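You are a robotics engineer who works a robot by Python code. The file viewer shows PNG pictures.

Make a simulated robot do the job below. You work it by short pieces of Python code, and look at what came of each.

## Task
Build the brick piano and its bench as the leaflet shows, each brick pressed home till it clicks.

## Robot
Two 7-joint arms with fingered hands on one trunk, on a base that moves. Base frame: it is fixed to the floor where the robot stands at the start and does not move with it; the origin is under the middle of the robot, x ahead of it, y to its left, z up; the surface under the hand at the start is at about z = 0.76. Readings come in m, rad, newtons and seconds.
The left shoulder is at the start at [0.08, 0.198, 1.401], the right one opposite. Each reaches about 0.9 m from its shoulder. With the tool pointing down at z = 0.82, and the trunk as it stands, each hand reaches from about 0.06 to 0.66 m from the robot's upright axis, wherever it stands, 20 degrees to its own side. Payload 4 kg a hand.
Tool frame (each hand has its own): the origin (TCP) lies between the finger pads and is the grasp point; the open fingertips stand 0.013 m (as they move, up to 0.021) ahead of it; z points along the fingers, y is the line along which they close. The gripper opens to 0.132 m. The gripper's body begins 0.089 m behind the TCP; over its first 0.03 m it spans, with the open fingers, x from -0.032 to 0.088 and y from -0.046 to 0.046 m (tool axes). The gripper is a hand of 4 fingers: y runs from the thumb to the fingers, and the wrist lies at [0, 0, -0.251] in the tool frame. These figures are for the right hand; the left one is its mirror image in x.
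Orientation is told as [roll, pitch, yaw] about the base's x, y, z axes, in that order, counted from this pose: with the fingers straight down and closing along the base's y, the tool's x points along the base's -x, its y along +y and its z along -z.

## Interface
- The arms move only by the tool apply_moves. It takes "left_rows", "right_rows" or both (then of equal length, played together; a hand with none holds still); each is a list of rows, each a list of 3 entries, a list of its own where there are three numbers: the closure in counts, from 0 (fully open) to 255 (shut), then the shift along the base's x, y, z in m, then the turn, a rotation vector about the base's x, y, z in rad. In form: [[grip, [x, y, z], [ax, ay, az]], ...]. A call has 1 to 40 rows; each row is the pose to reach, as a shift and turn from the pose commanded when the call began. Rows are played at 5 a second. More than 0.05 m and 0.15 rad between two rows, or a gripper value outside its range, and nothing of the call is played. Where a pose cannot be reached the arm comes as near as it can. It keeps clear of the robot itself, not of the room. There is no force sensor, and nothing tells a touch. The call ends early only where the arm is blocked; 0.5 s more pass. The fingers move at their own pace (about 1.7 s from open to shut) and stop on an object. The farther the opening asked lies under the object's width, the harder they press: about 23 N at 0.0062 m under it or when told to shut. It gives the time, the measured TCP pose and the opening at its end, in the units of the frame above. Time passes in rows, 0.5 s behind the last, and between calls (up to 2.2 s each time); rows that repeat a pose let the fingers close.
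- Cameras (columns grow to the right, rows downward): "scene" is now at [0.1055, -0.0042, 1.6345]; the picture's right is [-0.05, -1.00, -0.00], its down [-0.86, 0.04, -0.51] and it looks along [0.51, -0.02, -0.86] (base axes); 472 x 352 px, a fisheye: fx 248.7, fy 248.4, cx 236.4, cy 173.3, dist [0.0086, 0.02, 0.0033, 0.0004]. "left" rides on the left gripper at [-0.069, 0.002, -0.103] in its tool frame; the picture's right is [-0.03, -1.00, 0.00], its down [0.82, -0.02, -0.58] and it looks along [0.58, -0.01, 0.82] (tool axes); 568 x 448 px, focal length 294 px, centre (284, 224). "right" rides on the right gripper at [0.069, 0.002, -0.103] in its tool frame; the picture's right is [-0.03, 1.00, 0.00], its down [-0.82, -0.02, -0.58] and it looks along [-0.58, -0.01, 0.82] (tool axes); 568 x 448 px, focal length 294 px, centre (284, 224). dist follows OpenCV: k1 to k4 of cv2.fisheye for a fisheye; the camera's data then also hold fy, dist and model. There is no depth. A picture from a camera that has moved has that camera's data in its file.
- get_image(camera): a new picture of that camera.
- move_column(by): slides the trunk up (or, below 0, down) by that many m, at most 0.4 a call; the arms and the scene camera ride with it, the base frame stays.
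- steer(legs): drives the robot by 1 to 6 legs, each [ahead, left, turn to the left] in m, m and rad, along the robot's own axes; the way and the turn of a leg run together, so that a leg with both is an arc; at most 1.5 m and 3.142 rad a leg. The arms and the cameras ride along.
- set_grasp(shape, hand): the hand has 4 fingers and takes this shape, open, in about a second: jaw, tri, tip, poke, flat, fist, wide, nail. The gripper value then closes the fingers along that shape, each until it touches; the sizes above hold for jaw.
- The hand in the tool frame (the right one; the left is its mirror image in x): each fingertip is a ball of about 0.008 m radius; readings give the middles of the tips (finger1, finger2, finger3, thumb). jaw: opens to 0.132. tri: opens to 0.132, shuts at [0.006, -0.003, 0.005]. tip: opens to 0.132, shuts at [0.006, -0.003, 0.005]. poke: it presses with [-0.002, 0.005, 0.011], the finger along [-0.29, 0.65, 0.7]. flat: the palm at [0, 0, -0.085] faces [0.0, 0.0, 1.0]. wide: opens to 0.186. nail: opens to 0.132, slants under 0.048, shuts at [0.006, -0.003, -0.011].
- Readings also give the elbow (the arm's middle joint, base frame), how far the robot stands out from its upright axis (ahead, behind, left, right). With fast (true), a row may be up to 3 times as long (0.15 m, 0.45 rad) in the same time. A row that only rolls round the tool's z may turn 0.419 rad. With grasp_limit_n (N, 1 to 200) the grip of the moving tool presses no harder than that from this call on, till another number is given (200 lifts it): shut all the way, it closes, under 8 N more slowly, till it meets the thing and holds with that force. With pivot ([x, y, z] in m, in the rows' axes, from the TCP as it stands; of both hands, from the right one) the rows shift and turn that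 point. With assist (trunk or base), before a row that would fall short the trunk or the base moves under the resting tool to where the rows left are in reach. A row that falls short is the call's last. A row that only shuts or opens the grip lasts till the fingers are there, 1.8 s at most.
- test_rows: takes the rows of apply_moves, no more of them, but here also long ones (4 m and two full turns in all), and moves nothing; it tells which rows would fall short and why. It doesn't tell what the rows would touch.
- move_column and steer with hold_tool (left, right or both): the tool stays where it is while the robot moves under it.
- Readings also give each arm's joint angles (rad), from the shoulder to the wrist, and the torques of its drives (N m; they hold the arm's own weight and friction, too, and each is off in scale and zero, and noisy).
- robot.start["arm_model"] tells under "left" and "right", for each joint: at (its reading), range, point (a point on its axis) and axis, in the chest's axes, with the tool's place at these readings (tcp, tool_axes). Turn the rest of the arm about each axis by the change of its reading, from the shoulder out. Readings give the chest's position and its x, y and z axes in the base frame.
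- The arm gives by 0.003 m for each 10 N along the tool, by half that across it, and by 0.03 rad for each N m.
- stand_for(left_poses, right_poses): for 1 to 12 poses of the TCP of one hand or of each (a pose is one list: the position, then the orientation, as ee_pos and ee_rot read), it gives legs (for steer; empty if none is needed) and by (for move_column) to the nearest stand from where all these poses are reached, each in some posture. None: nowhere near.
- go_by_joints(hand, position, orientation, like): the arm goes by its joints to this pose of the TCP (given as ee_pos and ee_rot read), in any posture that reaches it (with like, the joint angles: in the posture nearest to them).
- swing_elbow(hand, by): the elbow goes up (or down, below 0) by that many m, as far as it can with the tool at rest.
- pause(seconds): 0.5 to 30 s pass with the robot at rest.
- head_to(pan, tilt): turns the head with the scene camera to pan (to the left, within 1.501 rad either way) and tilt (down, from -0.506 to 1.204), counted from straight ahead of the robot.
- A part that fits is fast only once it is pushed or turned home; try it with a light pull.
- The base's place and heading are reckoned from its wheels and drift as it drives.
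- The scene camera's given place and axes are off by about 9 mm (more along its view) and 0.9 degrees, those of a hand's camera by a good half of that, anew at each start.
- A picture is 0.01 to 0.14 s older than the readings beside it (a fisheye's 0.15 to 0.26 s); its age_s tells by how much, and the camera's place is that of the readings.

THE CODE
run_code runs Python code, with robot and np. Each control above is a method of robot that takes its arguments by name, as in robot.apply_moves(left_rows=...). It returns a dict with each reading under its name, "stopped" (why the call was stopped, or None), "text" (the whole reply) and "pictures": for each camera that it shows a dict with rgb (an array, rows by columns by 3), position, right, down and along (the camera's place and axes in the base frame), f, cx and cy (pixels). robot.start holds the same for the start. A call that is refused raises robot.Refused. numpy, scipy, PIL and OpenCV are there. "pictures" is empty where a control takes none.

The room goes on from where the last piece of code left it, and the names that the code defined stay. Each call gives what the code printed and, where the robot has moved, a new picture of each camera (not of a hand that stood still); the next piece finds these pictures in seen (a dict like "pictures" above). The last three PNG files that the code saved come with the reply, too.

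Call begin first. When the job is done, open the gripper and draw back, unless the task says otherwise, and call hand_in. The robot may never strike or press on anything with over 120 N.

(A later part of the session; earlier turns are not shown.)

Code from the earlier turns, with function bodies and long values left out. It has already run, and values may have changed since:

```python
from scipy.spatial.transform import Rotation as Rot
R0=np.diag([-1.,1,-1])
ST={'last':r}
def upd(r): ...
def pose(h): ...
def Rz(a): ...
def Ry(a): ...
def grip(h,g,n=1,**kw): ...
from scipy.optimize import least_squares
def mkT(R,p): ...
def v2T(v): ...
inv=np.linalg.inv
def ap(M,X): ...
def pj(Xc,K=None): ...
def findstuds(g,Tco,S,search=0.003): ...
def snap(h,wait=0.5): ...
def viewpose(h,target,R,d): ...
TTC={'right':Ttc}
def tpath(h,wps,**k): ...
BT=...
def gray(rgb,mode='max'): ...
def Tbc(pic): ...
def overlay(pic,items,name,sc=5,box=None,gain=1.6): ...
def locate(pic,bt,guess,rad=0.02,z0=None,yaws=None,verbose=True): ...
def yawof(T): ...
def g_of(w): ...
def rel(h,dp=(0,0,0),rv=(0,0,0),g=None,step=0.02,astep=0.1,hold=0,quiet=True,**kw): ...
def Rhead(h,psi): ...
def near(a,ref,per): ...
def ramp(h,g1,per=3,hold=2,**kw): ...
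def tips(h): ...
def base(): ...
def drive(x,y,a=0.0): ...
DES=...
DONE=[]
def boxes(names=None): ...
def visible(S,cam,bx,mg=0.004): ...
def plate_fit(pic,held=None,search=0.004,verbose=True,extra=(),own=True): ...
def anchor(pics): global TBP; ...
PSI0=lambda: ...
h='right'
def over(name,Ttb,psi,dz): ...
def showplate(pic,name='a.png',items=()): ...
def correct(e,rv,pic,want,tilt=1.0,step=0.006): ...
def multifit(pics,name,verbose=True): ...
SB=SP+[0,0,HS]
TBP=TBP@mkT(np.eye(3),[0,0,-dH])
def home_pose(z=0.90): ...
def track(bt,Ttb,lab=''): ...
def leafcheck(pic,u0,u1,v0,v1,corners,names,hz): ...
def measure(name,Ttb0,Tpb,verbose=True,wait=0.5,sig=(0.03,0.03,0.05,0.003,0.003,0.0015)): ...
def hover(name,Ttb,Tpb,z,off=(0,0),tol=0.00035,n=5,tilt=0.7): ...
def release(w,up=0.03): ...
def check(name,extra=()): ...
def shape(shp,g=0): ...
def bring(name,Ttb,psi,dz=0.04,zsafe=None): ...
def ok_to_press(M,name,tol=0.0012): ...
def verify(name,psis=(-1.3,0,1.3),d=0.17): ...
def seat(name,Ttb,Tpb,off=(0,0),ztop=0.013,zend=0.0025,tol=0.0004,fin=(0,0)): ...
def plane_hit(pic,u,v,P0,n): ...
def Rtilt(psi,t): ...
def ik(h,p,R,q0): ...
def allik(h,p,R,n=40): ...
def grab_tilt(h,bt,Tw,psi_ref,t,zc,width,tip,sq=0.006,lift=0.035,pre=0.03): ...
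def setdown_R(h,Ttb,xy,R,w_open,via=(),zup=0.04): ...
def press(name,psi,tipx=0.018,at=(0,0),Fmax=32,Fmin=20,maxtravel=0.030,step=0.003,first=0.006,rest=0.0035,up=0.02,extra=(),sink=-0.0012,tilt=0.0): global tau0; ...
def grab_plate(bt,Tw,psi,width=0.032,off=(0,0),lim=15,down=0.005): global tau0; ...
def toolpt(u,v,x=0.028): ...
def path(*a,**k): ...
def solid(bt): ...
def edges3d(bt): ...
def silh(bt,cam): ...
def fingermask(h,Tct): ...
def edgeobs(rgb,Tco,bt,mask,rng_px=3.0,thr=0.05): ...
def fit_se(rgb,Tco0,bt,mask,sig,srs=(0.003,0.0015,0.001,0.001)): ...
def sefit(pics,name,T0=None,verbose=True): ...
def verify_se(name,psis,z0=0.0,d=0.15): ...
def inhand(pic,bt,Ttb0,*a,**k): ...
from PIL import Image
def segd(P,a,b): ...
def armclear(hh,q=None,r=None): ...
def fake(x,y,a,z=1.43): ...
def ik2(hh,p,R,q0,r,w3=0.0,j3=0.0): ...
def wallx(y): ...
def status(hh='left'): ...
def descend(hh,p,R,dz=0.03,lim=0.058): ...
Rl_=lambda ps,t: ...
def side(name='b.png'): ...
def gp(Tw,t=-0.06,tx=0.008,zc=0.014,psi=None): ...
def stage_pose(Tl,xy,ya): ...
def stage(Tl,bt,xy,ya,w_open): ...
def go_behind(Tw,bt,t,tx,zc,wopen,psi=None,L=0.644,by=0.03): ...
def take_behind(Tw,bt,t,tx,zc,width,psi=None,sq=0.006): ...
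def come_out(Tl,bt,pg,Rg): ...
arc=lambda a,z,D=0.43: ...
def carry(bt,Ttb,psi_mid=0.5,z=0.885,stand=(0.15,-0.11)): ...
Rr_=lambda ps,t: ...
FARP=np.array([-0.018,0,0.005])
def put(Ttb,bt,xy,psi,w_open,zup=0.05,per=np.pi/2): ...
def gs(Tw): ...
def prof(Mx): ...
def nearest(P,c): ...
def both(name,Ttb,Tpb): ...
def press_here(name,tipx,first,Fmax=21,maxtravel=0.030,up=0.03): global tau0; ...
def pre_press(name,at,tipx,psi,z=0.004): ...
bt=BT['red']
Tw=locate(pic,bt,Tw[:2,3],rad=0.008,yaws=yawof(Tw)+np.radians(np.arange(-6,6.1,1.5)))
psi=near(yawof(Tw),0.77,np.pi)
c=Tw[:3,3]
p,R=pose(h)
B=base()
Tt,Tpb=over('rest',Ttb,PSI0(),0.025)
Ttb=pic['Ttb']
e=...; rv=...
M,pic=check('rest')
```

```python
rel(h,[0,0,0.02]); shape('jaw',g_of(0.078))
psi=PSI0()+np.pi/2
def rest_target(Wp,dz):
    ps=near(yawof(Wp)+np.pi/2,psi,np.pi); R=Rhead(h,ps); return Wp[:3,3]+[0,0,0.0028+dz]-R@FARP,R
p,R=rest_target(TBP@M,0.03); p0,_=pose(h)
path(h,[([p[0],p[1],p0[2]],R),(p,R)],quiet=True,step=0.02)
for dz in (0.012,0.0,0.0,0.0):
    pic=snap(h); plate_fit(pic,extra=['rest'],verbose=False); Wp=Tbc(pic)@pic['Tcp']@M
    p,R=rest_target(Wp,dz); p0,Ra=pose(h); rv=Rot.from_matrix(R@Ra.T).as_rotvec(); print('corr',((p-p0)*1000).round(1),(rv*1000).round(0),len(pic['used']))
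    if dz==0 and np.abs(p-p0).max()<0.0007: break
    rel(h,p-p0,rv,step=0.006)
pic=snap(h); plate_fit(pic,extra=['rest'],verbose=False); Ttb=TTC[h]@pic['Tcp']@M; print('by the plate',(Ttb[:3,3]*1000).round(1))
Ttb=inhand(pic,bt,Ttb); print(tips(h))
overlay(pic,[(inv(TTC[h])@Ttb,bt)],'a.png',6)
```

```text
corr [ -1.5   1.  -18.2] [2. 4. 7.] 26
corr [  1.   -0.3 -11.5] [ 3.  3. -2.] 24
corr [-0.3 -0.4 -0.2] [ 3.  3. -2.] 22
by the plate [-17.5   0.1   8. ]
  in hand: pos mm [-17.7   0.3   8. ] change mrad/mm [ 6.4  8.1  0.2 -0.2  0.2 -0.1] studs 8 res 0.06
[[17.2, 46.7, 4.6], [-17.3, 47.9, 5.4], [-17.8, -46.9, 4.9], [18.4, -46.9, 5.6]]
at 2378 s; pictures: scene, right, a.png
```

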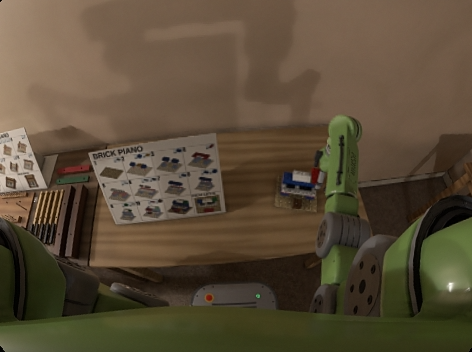

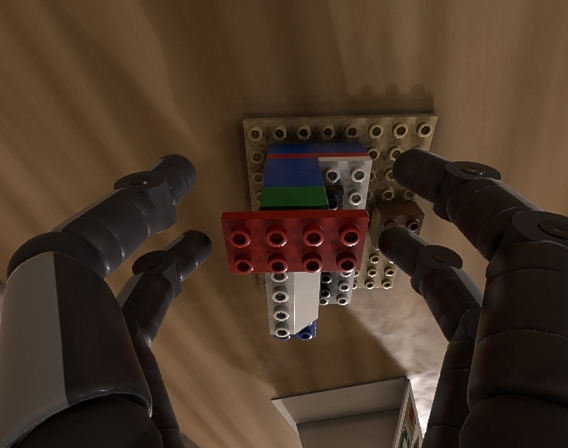

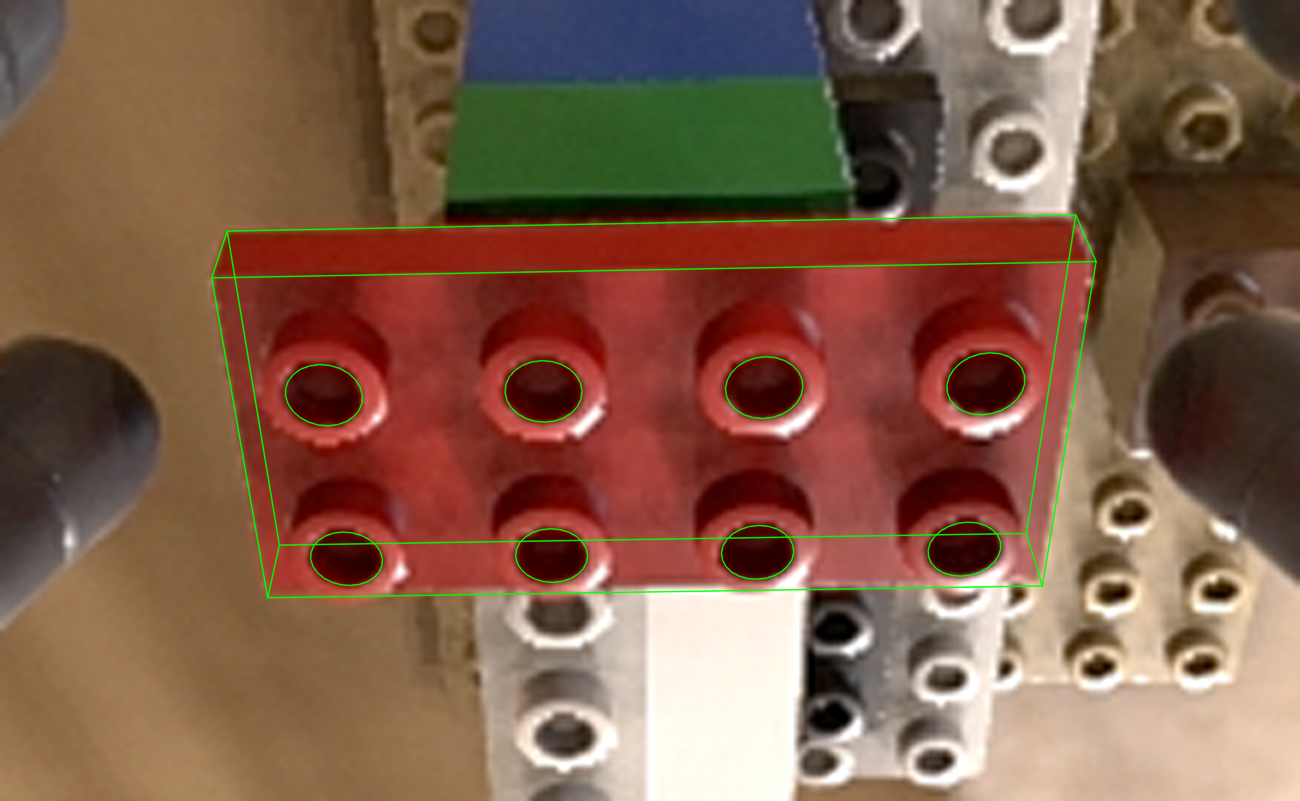

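```python
tau0=np.array(ST['last']['right_joint torques'])
ramp(h,g_of(0.064-0.006),per=2); Ttb,pic=track(bt,Ttb,'shut')
rel(h,[0,0,0.003],step=0.0015); Ttb,pic=track(bt,Ttb,'lift')
for k in range(3):
    upd(robot.pause(seconds=2)); Ttb,pic=track(bt,Ttb,'hold')
```

```text
shut in hand [-17.8   0.3   7.8] tilt [  1. -21.] over table 93.3 F 0.1 tips y [ 37.2  37.5 -37.4 -37. ] z [5.2 4.7 4.8 5. ]
lift in hand [-17.7   0.3   7.9] tilt [  3. -12.] over table 96.4 F -0.3 tips y [ 37.2  38.3 -37.4 -37. ] z [5.2 4.3 4.8 5. ]
hold in hand [-17.8   0.3   7.7] tilt [ 13. -14.] over table 96.6 F 0.3 tips y [ 37.2  38.3 -37.4 -37. ] z [5.2 4.3 4.8 5. ]
hold in hand [-17.8   0.5   8.1] tilt [  7. -13.] over table 96.3 F 0.1 tips y [ 37.2  38.3 -36.4 -37. ] z [5.2 4.3 4.5 5. ]
hold in hand [-17.8   0.2   7.9] tilt [  4. -12.] over table 96.3 F -0.2 tips y [ 37.2  36.7 -38.  -37. ] z [5.2 5.3 5.5 5. ]
at 2392 s; pictures: scene, right
```

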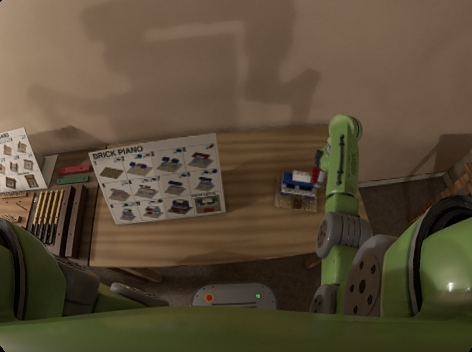

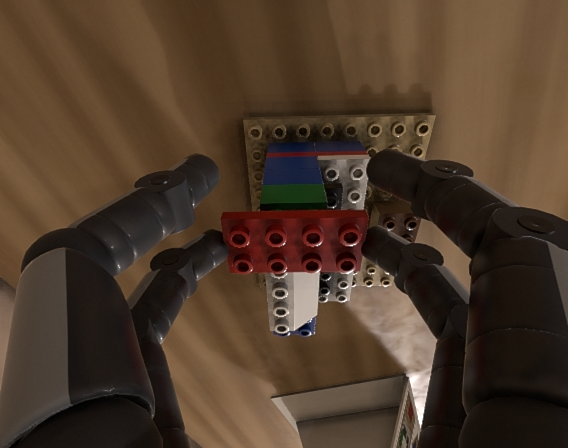

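```python
rel(h,[0,0,0.022],step=0.006); Ttb,pic=track(bt,Ttb,'up')
drive(0.05,-0.11); Ttb,pic=track(bt,Ttb,'driven')
Tt,Tpb=over('seat',Ttb,PSI0(),0.025); p0,_=pose(h); print(Tt[:3,3],p0)
path(h,[([Tt[0,3]-0.005,Tt[1,3],p0[2]],Tt[:3,:3]),(Tt[:3,3],Tt[:3,:3])],quiet=True,step=0.012,astep=0.06)
pic=snap('right'); Ttb=inhand(pic,bt,Ttb,sig=(0.03,0.03,0.05,0.003,0.003,0.0015))
plate_fit(pic,held=(bt,Ttb),search=0.006); print(pic['used']*1000)
showplate(pic,'b.png',items=[(inv(TTC['right'])@Ttb,bt)])
```

```text
up in hand [-17.7   0.3   7.8] tilt [ 10. -16.] over table 118.5 F 0.0 tips y [ 37.2  36.7 -38.  -37. ] z [5.2 5.3 5.5 5. ]
base [0.0498, -0.1124, -0.002] None
driven in hand [-17.8   0.2   7.6] tilt [  6. -14.] over table 119.4 F -0.2 tips y [ 37.2  37.3 -37.2 -37. ] z [5.2 4.7 5.2 5. ]
[ 0.55418998 -0.35981351  0.81912245] [ 0.5503 -0.4441  0.8875]
  in hand: pos mm [-17.5   0.4   7.7] change mrad/mm [-0.8 -6.5 -1.1 -0.1 -0.3 -0.1] studs 8 res 0.13
  plate: studs 19 / 38 res 0.13 off mm [ 0.3 -1.9  0.4] mrad [-0. -1. -0.]
[[ 40.    8.    4. ]
 [ 56.    8.    4. ]
 [120.    8.    4. ]
 [ 24.   24.    4. ]
 [136.   24.    4. ]
 [  8.   40.    4. ]
 [152.   40.    4. ]
 [ 40.   56.   36. ]
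 [ 56.   56.   36. ]
 [ 72.   56.   36. ]
 [ 88.   56.   36. ]
 [ 24.   72.   36. ]
 [ 72.   72.   36. ]
 [ 40.   88.   68. ]
 [ 56.  104.   87.2]
 [ 72.  104.   87.2]
 [ 88.  104.   87.2]
 [104.  104.   87.2]
 [120.   88.   87.2]]
at 2406 s; pictures: scene, right, left, b.png
```

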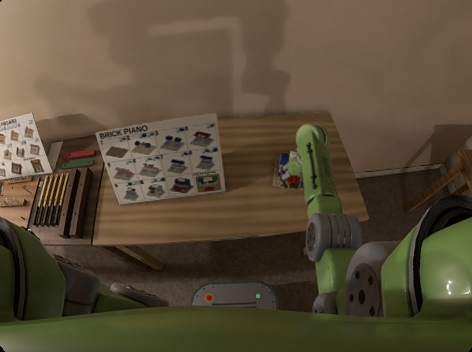

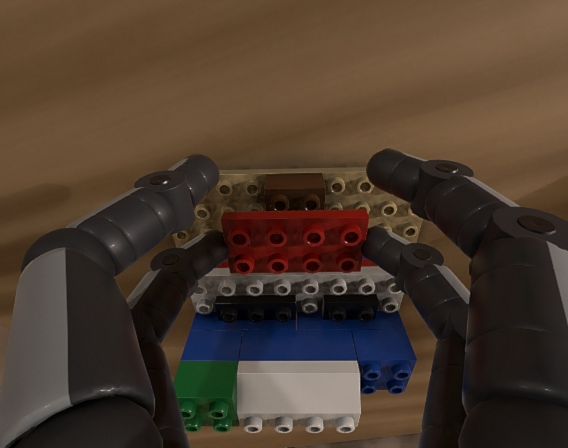

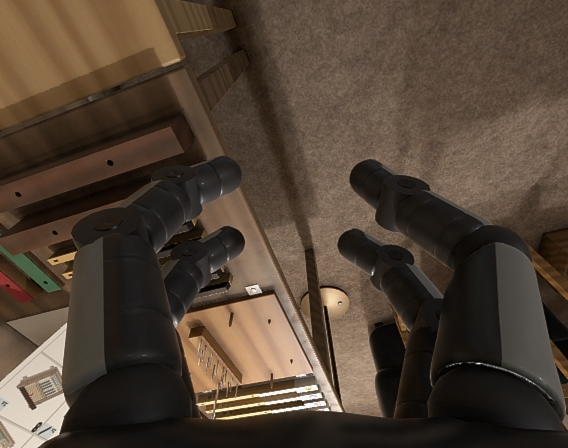

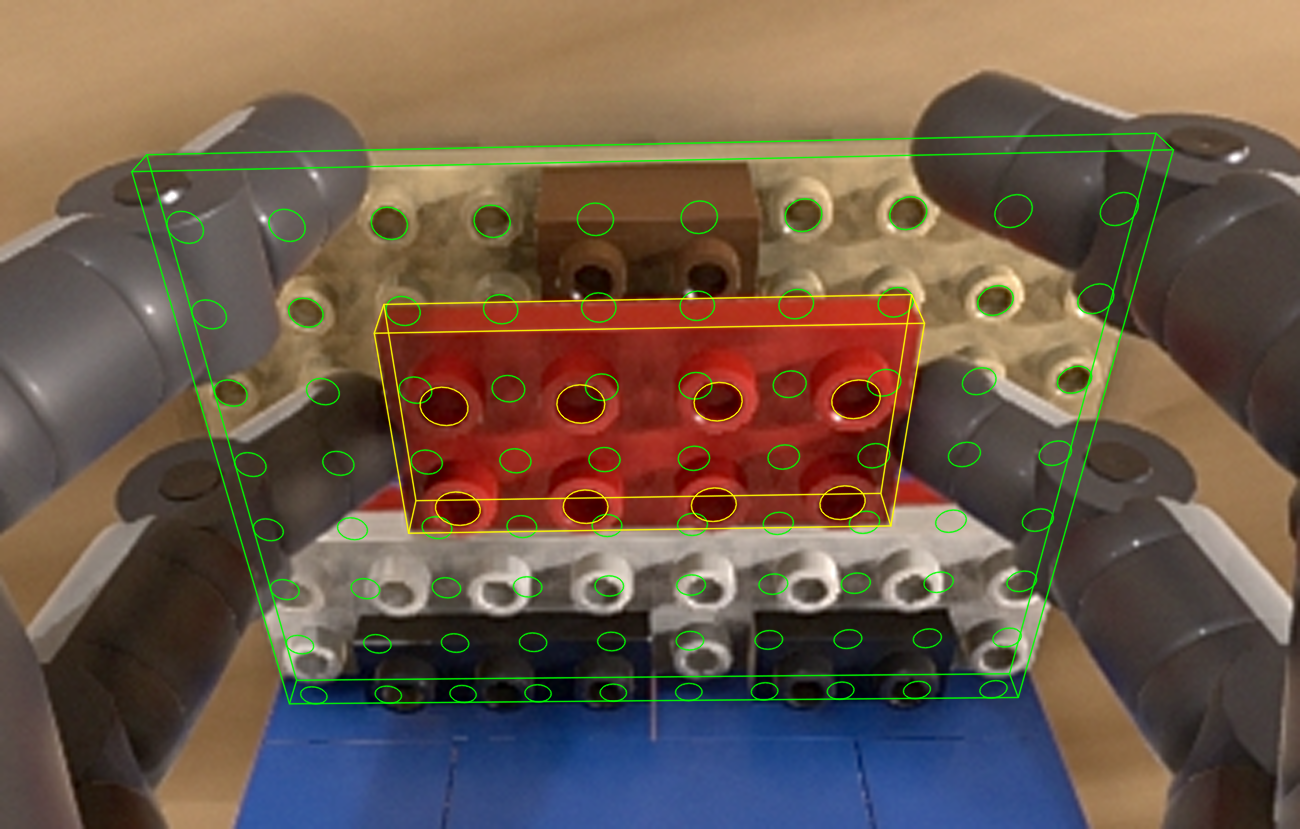

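```python
anchor([pic])
e,rv,pic=both('seat',Ttb,Tpb); Ttb=pic['Ttb']
correct(e,rv,pic,[0,0,0.011],tilt=0.8); e,rv,pic=both('seat',Ttb,Tpb)
for k in range(4):
    correct(e,rv,pic,[0,0,0.0055],tilt=0.6 if k==0 else 0); e,rv,pic=both('seat',Ttb,Tpb)
    if np.abs(e[:2]).max()<0.0004 and abs(rv[2])<0.012: break
correct(e,rv,pic,[0,0,0.0036],tilt=0); e,rv,pic=both('seat',Ttb,Tpb)
if e[2]>0.0038: rel(h,[0,0,-0.001]); e,rv,pic=both('seat',Ttb,Tpb)
overlay(pic,[(inv(TTC['right'])@pic['Ttb'],bt),(pic['Tcp']@Tpb,bt)],'a.png',7)
assert np.abs(e[:2]).max()<0.0008 and e[2]<0.0045
release(0.085,up=0.04)
grip(h,g_of(0.10),3); rel(h,Rz(PSI0())@np.array([0.012,0,0.01]))
M,pic=check('seat'); print(len(pic['used']),ok_to_press(M,'seat')); anchor([pic])
overlay(pic,[(pic['Tcp']@M,bt)],'b.png',7)
```

```text
plate centre [ 0.6164 -0.3738  0.7675] yaw -102.54
  part-home mm [ 0.77 -0.82 23.05] mrad [ 1. -8. -4.] | in hand [-17.5   0.4   7.7] | n 19
     by the arm [ 0.7 -0.8 23.1]
  part-home mm [-0.75  0.65 11.64] mrad [3. 0. 4.] | in hand [-17.5   0.4   7.8] | n 10
     by the arm [-1.3  0.4 11.6]
  part-home mm [-0.34  0.1   6.07] mrad [-2.  2. -1.] | in hand [-17.5   0.3   7.8] | n 11
     by the arm [-1.2 -0.   6.6]
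  part-home mm [0.21 0.4  3.67] mrad [10. 12.  0.] | in hand [-17.6   0.2   7.9] | n 10
     by the arm [-0.8  0.2  2.1]
   seat vs home mm [0.03 0.14 3.43] mrad [14. -8. -3.] studs 8
   stud offsets: lateral max 0.07, z 3.13..3.73
28 True
  plate centre [ 0.6173 -0.3738  0.7683] yaw -102.55
at 2416 s; pictures: scene, right, a.png, b.png
```

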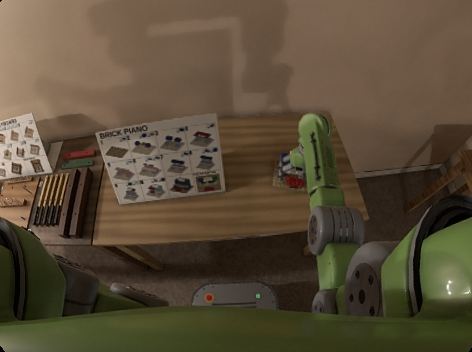

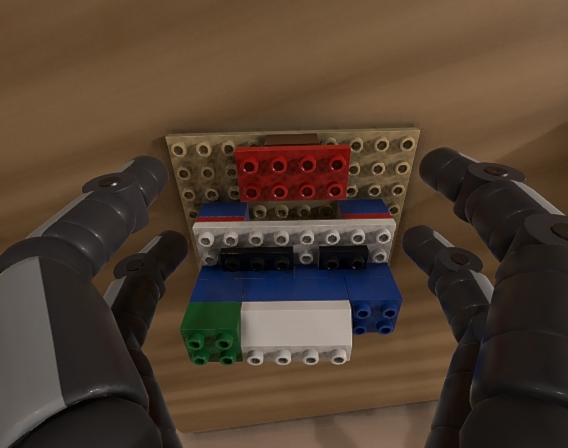

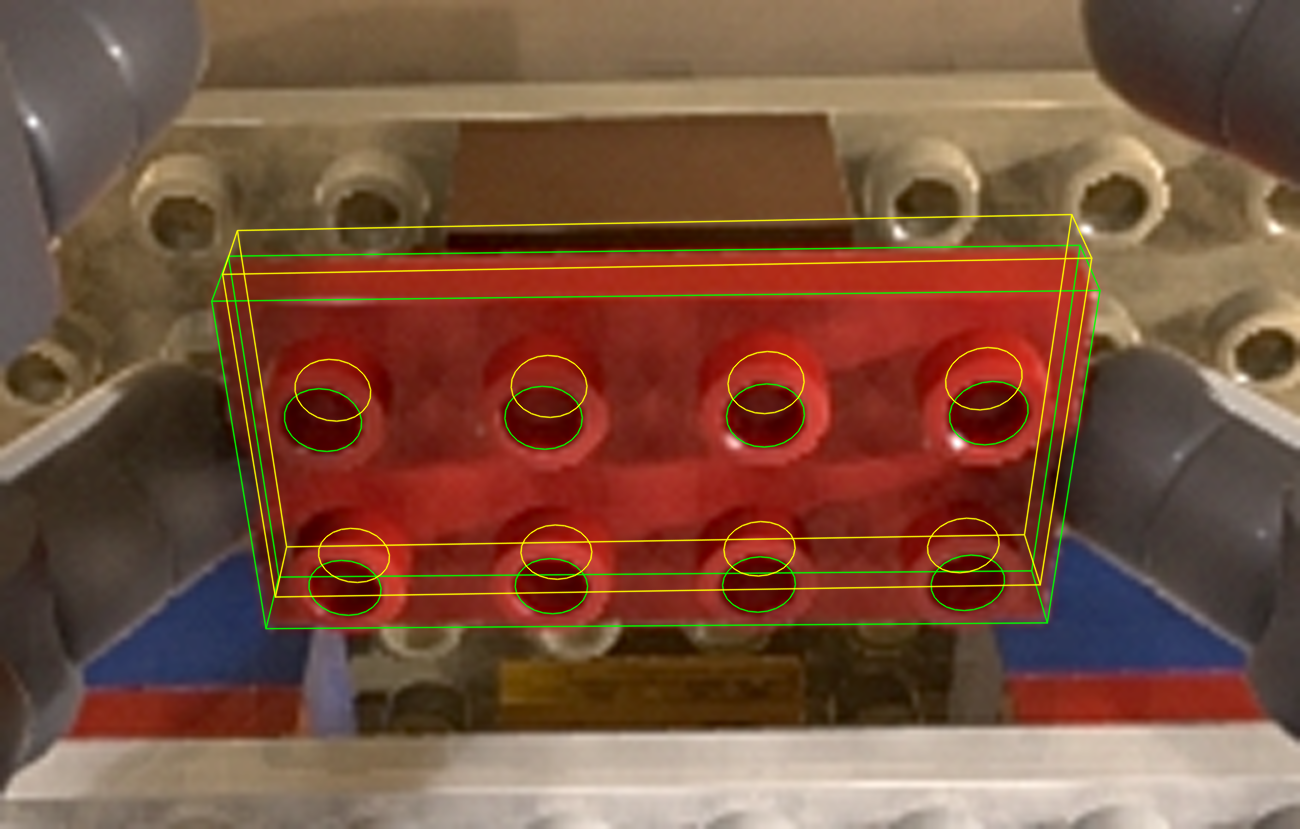

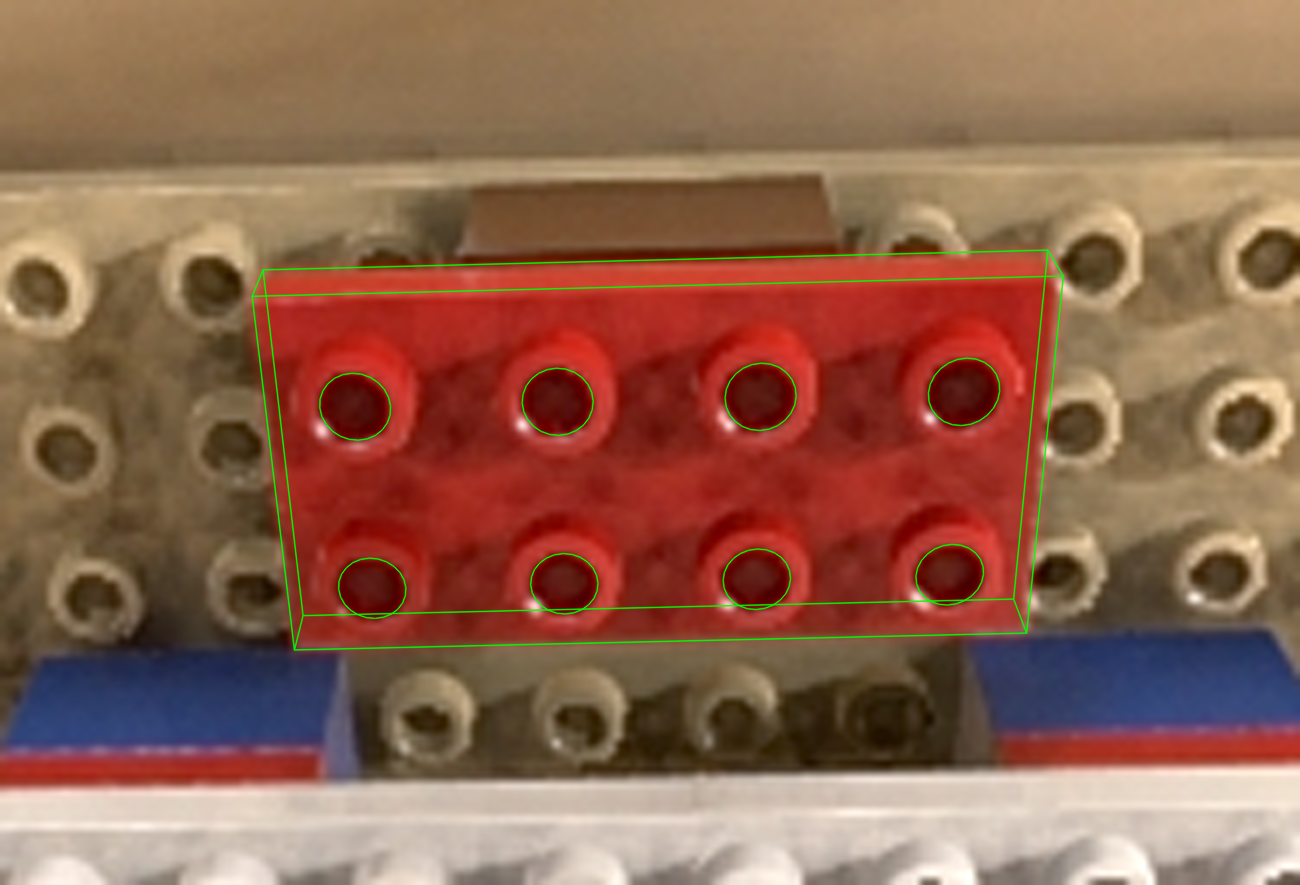

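```python
shape('jaw',255)
pre_press('seat',(0,-0.0015),-0.018,PSI0())
press_here('seat',-0.018,0.007,Fmax=19)
grip(h,g_of(0.10),4)
rel(h,[0,0,0.045])
V,M=verify('seat',psis=(-0.6,0.0,0.6),d=0.21)
```

```text
plate: studs 9 / 40 res 0.08 off mm [ 0.8 -1.1 -1.4] mrad [3. 1. 1.]
  tips off mm [-0.7  0.6  9.2]
  plate: studs 9 / 40 res 0.13 off mm [-1.1 -0.7 -0.1] mrad [ 1. -0. -1.]
  tips off mm [ 0.3 -0.4  3.7]
    7:(-1.2 -0.3 0.7) 8N | 10:(1.3 -1.0 -2.2) 9N | 13:(0.1 -0.7 -2.0) 14N | 16:(0.3 -0.6 -2.2) 16N | 19:(-0.8 -0.1 -3.1) 21N
seat vs home mm [-0.03  0.19 -0.17] mrad [5. 1. 1.] stud z -0.23 -0.11 res 0.08 n [8, 8, 8]
  plate centre [ 0.6154 -0.3733  0.7673] yaw -102.45
at 2441 s; pictures: scene, right, a.png
```

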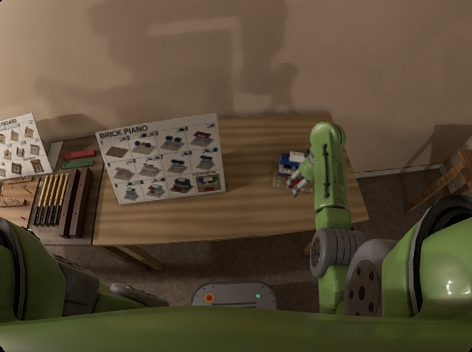

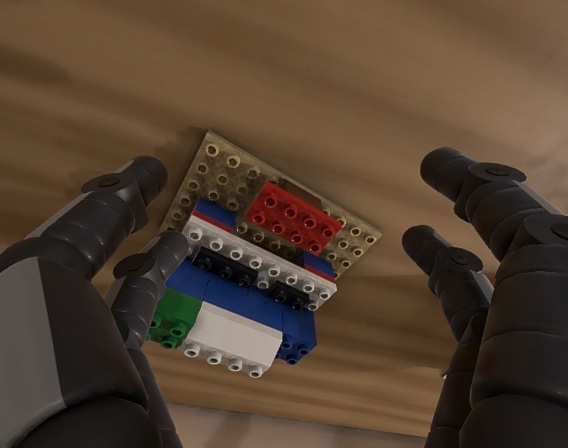

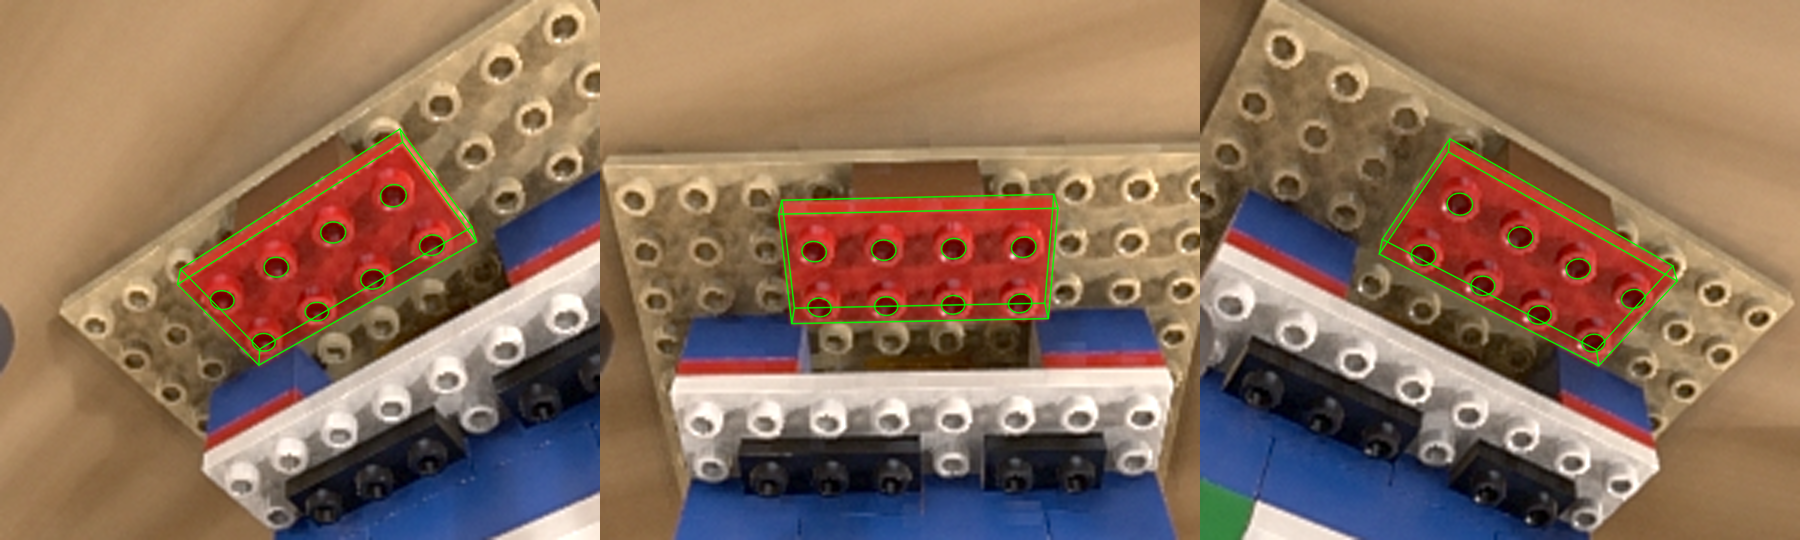

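```python
DONE.append('seat')
shape('jaw',0); rel(h,[0,0,0.05]); drive(0.12,-0.11)
V=[]
for ps in (-1.4,-0.7,0.0,0.7,1.4):
    R=Rhead('right',PSI0()+ps); p=viewpose('right',ap(TBP,[0.08,0.062,0.06]),R,0.20)
    path('right',[(p,R)],quiet=True); pic=snap('right'); plate_fit(pic,own=False); V.append(pic)
for n in ('keys','w2L','green','seat','slope'): multifit(V,n)
for n in ('k12','k13','slope'): sefit(V,n)
Image.fromarray(np.hstack([p['rgb'][::-1,::-1][100:440,130:440] for p in (V[0],V[2],V[4])])).resize((1860,680),Image.BICUBIC).save('a.png')
```

```text
base [0.1184, -0.1047, -0.0] None
  plate: studs 23 / 25 res 0.11 off mm [ 0.1  0.7 -0.2] mrad [11. -4. -2.]
  plate: studs 20 / 20 res 0.1 off mm [1.  0.8 0.3] mrad [10. -6. -3.]
  plate: studs 16 / 18 res 0.14 off mm [-1.7  0.3  0.7] mrad [-0. -3. -3.]
  plate: studs 17 / 20 res 0.09 off mm [ 0.7 -0.1 -0.1] mrad [ 3.  1. -2.]
  plate: studs 25 / 25 res 0.12 off mm [0.7 1.2 0.1] mrad [ 4.  2. -1.]
keys vs home mm [-0.08  0.62  0.42] mrad [42.  0. -1.] stud z 0.05 0.77 res 0.84 n [11, 10, 11, 12, 11]
  too few studs [0.43 0.23 0.29 0.14]
w2L vs home mm [0.06 0.36 0.14] mrad [-7.  3.  4.] stud z 0.06 0.22 res 0.24 n [4, 4, 3, 2]
green vs home mm [-0.37  0.32 -0.05] mrad [-5. 13.  4.] stud z -0.2 0.09 res 0.34 n [4, 3, 4, 4, 4]
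seat vs home mm [0.06 0.11 0.34] mrad [-1. -2.  2.] stud z 0.27 0.41 res 0.16 n [8, 8, 8, 8, 8]
slope vs home mm [-0.04  0.41  0.22] mrad [0. 3. 1.] stud z 0.14 0.3 res 0.3 n [4, 4, 4, 4, 4]
k12 vs home mm [ 0.26  0.97 -0.24] mrad [ 89. -22. -11.] studs off [[0.03, 0.15, -0.46], [0.02, -0.05, -0.11]] n [2, 2, 2, 2, 1]
k13 vs home mm [-0.14  0.93 -0.26] mrad [101.   3.   3.] studs off [[-0.11, -0.17, -0.26], [-0.11, -0.12, -0.31], [-0.11, -0.07, -0.36]] n [2, 2, 1, 3, 3]
slope vs home mm [0.07 0.54 0.17] mrad [8. 3. 3.] studs off [[0.13, 0.27, 0.32], [0.13, 0.32, 0.27], [0.13, 0.37, 0.21], [0.13, 0.42, 0.16]] n [4, 4, 4, 4, 4]
at 2458 s; pictures: scene, right, left, a.png
```

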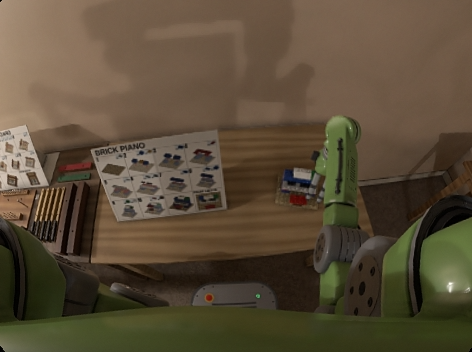

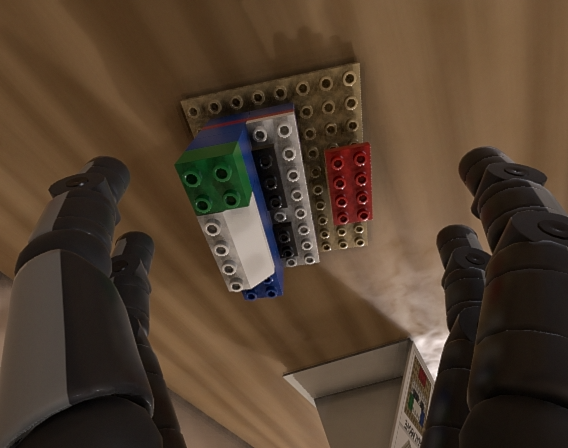

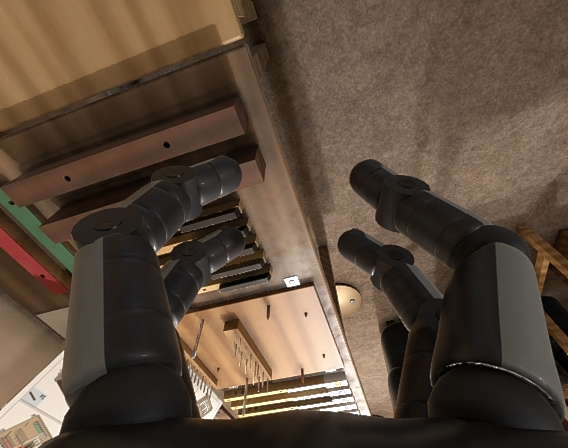

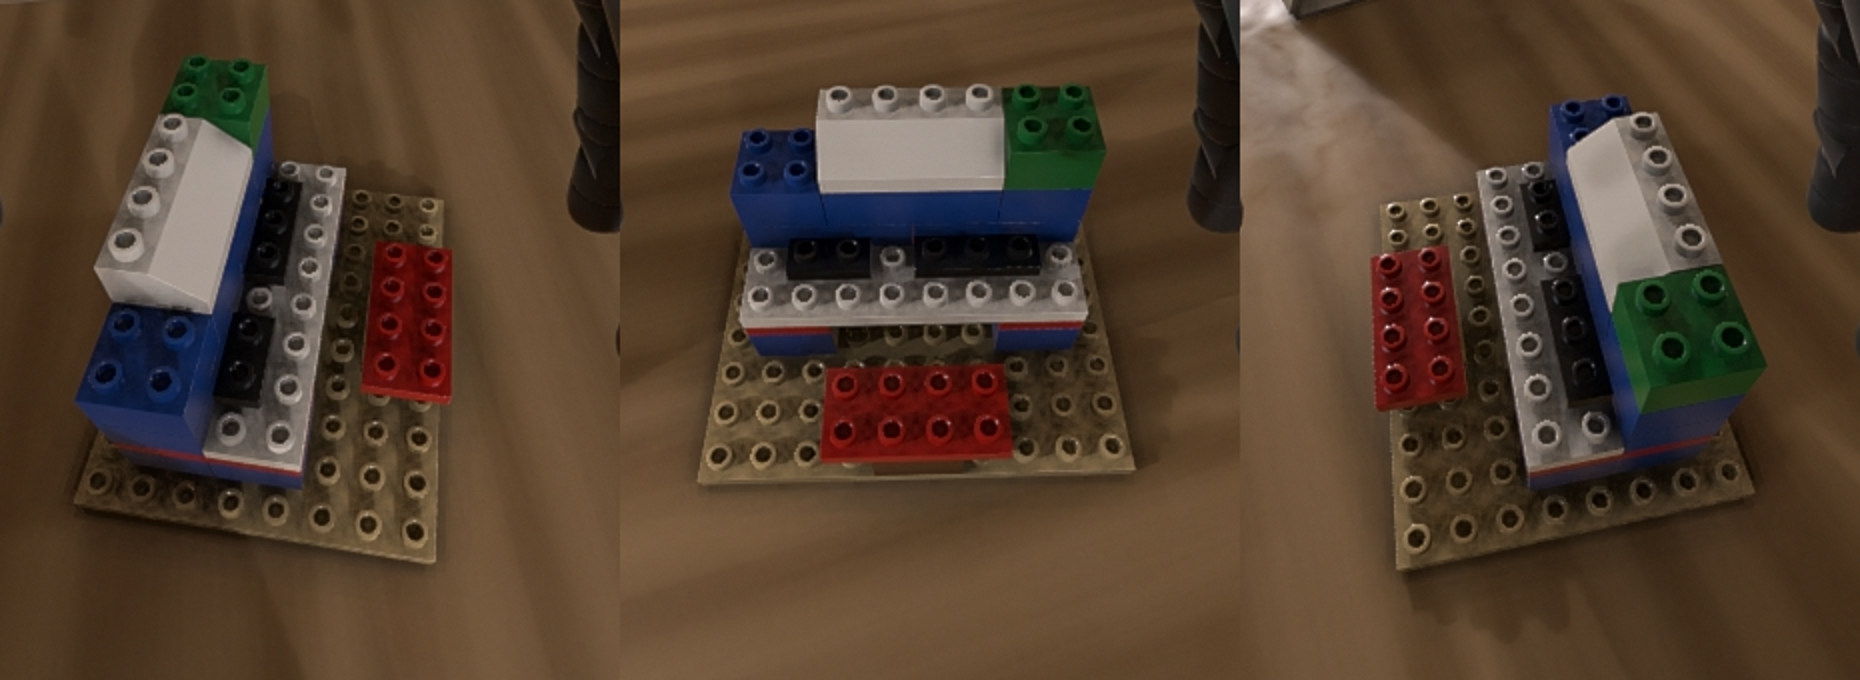

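```python
names=['keys','w2L','slope','green','seat']
def openstuds(n):
    S=ap(DES[n]['T'],DES[n]['bt']['S']); keep=np.ones(len(S),bool)
    for m_ in DONE:
        if m_==n: continue
        lo,hi=boxes([m_])[0]; keep&=~((S>lo)&(S<hi)).all(1)
    return keep
OB=[]
for i,p in enumerate(V):
    Tc=p['Tcp']; cam_=inv(Tc)[:3,3]; g_=gray(p['rgb'])
    vis=visible(SB,cam_,boxes()); d_=findstuds(g_,Tc,SB[vis],0.001); ok=d_[:,2]>0.42; OB.append((i,-1,SB[vis][ok],d_[ok,:2]))
    for j,n in enumerate(names):
        Sl=DES[n]['bt']['S'][openstuds(n)]; Sw=ap(DES[n]['T'],Sl); vis=visible(Sw,cam_,boxes())
        if vis.sum()==0: continue
        d_=findstuds(g_,Tc,Sw[vis],0.0015); ok=d_[:,2]>0.35; OB.append((i,j,Sl[vis][ok],d_[ok,:2]))
def fba(x):
    out=[]
    for i,j,S_,uv_ in OB:
        if len(S_)==0: continue
        Tc=V[i]['Tcp']@v2T(x[6*i:6*i+6]); Tp=np.eye(4) if j<0 else DES[names[j]]['T']@v2T(x[30+6*j:36+6*j])
        out.append(((pj(ap(Tc@Tp,S_))-uv_)/0.12).ravel())
    out.append(x[30:].reshape(-1,6)[:,:3].ravel()/0.05)
    return np.concatenate(out)
o=least_squares(fba,np.zeros(30+6*len(names)),x_scale=([.01]*3+[.0003]*3)*(5+len(names)),loss='cauchy',f_scale=2)
for j,n in enumerate(names):
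    H=DES[n]['T']; Mj=H@v2T(o.x[30+6*j:36+6*j]); dS=(ap(Mj,DES[n]['bt']['S'])-ap(H,DES[n]['bt']['S']))*1000
    print(n,'stud z %.2f..%.2f'%(dS[:,2].min(),dS[:,2].max()),'lateral',dS[:,:2].mean(0).round(2))
print('res',np.median(np.abs(o.fun))*0.12)
# low side view from the right
def lowpose(ps,t,tgt,d):
    R=Rz(PSI0()+ps)@Ry(-t)@R0; return viewpose('right',ap(TBP,tgt),R,d),R
p,R=lowpose(np.pi/2,0.55,[0.144,0.07,0.045],0.19); print(p,ap(inv(TBP),p),tpath(h,[(p+[0,0,0.08],R),(p,R)]))
p,R=lowpose(0,0.5,[0.08,0.048,0.04],0.22); print(p,ap(inv(TBP),p))
```

```text
keys stud z 0.03..0.09 lateral [-0.07  0.13]
w2L stud z -0.07..0.11 lateral [-0.04  0.28]
slope stud z 0.05..0.08 lateral [0.03 0.38]
green stud z -0.12..-0.01 lateral [0.06 0.32]
seat stud z 0.01..0.14 lateral [-0.03  0.09]
res 0.05508520816533746
[ 0.59419385 -0.49764459  0.83541664] [0.20594661 0.0701084  0.06814606] every row is in reach
[ 0.51421159 -0.35080558  0.84667172] [ 0.07980973 -0.03965654  0.07940114]
at 2458 s; pictures: scene
```

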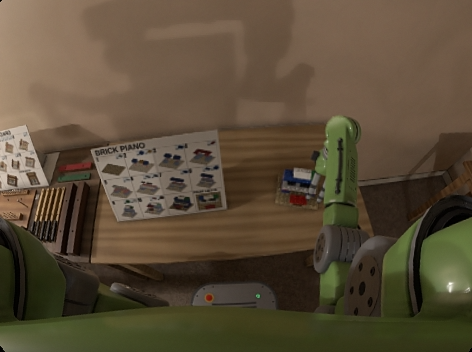

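```python
p,R=lowpose(np.pi/2,0.55,[0.144,0.07,0.045],0.19)
path(h,[(p+[0,0,0.08],R),(p,R)],quiet=True,step=0.025); pa_=snap(h)
path(h,[(p+[0,0,0.09],R)],quiet=True); home_pose(z=0.92); drive(-0.10,-0.12)
p,R=lowpose(0,0.6,[0.08,0.048,0.035],0.215); print(ap(inv(TBP),p))
path(h,[(p+[0,0,0.06],R),(p,R)],quiet=True,step=0.025); pb_=snap(h)
def show(p,nm,box,k):
    a=p['rgb'][::-1,::-1].astype(float); a=np.clip(255*(a/255*1.5)**0.8,0,255).astype(np.uint8)
    im=Image.fromarray(a).crop(box); im.resize((im.width*k,im.height*k),Image.LANCZOS).save(nm)
show(pa_,'a.png',(150,100,430,350),4); show(pb_,'b.png',(130,100,440,350),4)
```

```text
right t 2464.6 pos [0.564, -0.3923, 0.9207] rot [0.084, -0.187, 0.457] w 0.132 stopped stopped in row 11 (right hand): the arm was blocked (arm near the robot's body); the commanded pose is now the measured one
  ! stopped in row 11 (right hand): the arm was blocked (arm near the robot's body); the commanded pose is now the measured one
Traceback (most recent call last):
  File "code197", line 3, in <module>
    path(h,[(p+[0,0,0.09],R)],quiet=True); home_pose(z=0.92); drive(-0.10,-0.12)
                                           ~~~~~~~~~^^^^^^^^
  File "code48", line 8, in home_pose
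    B=base(); path('right',[(pose('right')[0]*[1,1,0]+[0,0,max(z,pose('right')[0][2])],pose('right')[1]),(ap(B,[0.43,-0.23,z]),Rhead('right',0))],quiet=True)
              ~~~~^^^^^^^^^^^^^^^^^^^^^^^^^^^^^^^^^^^^^^^^^^^^^^^^^^^^^^^^^^^^^^^^^^^^^^^^^^^^^^^^^^^^^^^^^^^^^^^^^^^^^^^^^^^^^^^^^^^^^^^^^^^^^^^^^^^^^^^^^^^
  File "code100", line 7, in path
    if r['stopped']: raise RuntimeError(r['stopped'])
                     ^^^^^^^^^^^^^^^^^^^^^^^^^^^^^^^^
RuntimeError: stopped in row 11 (right hand): the arm was blocked (arm near the robot's body); the commanded pose is now the measured one
at 2465 s; pictures: scene, right
```

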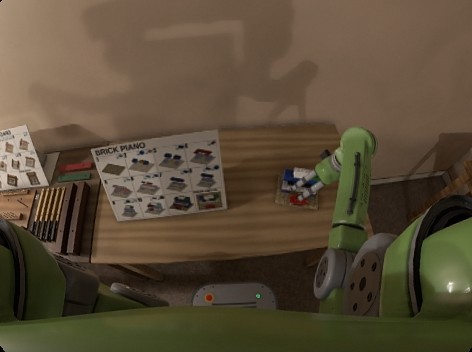

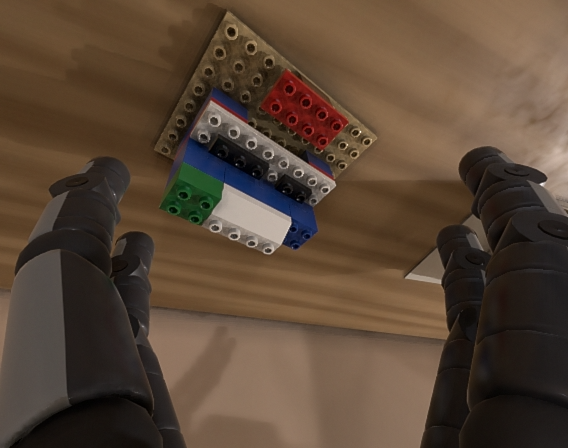

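```python
print(ST['last']['right_joint angles'],ST['last']['right_elbow'])
drive(-0.12,-0.12)
B=base(); r=path(h,[(ap(B,[0.55,-0.24,0.92]),Rhead(h,PSI0()))],quiet=True,step=0.02); print(r['right_joint angles'],r['right_elbow'])
p,R=lowpose(0,0.6,[0.08,0.048,0.035],0.215); print(ap(inv(TBP),p))
path(h,[(p+[-0.01,0,0.06],R),(p,R)],quiet=True,step=0.02); pb_=snap(h)
def show(p,nm,box,k):
    a=p['rgb'][::-1,::-1].astype(float); a=np.clip(255*(a/255*1.5)**0.8,0,255).astype(np.uint8)
    im=Image.fromarray(a).crop(box); im.resize((im.width*k,im.height*k),Image.LANCZOS).save(nm)
show(pa_,'a.png',(150,100,430,350),4); show(pb_,'b.png',(130,100,440,350),4)
```

```text
[0.363, -0.71, 1.646, 0.778, 0.869, -2.023, -1.707] [0.2439, -0.3233, 1.16]
base [-0.1187, -0.1206, -0.011] None
[0.086, -0.061, 1.419, 0.279, 0.661, -2.009, -0.782] [0.1214, -0.3364, 1.1903]
[ 0.0798595  -0.03846448  0.06371455]
at 2472 s; pictures: scene, right, left, a.png, b.png
```

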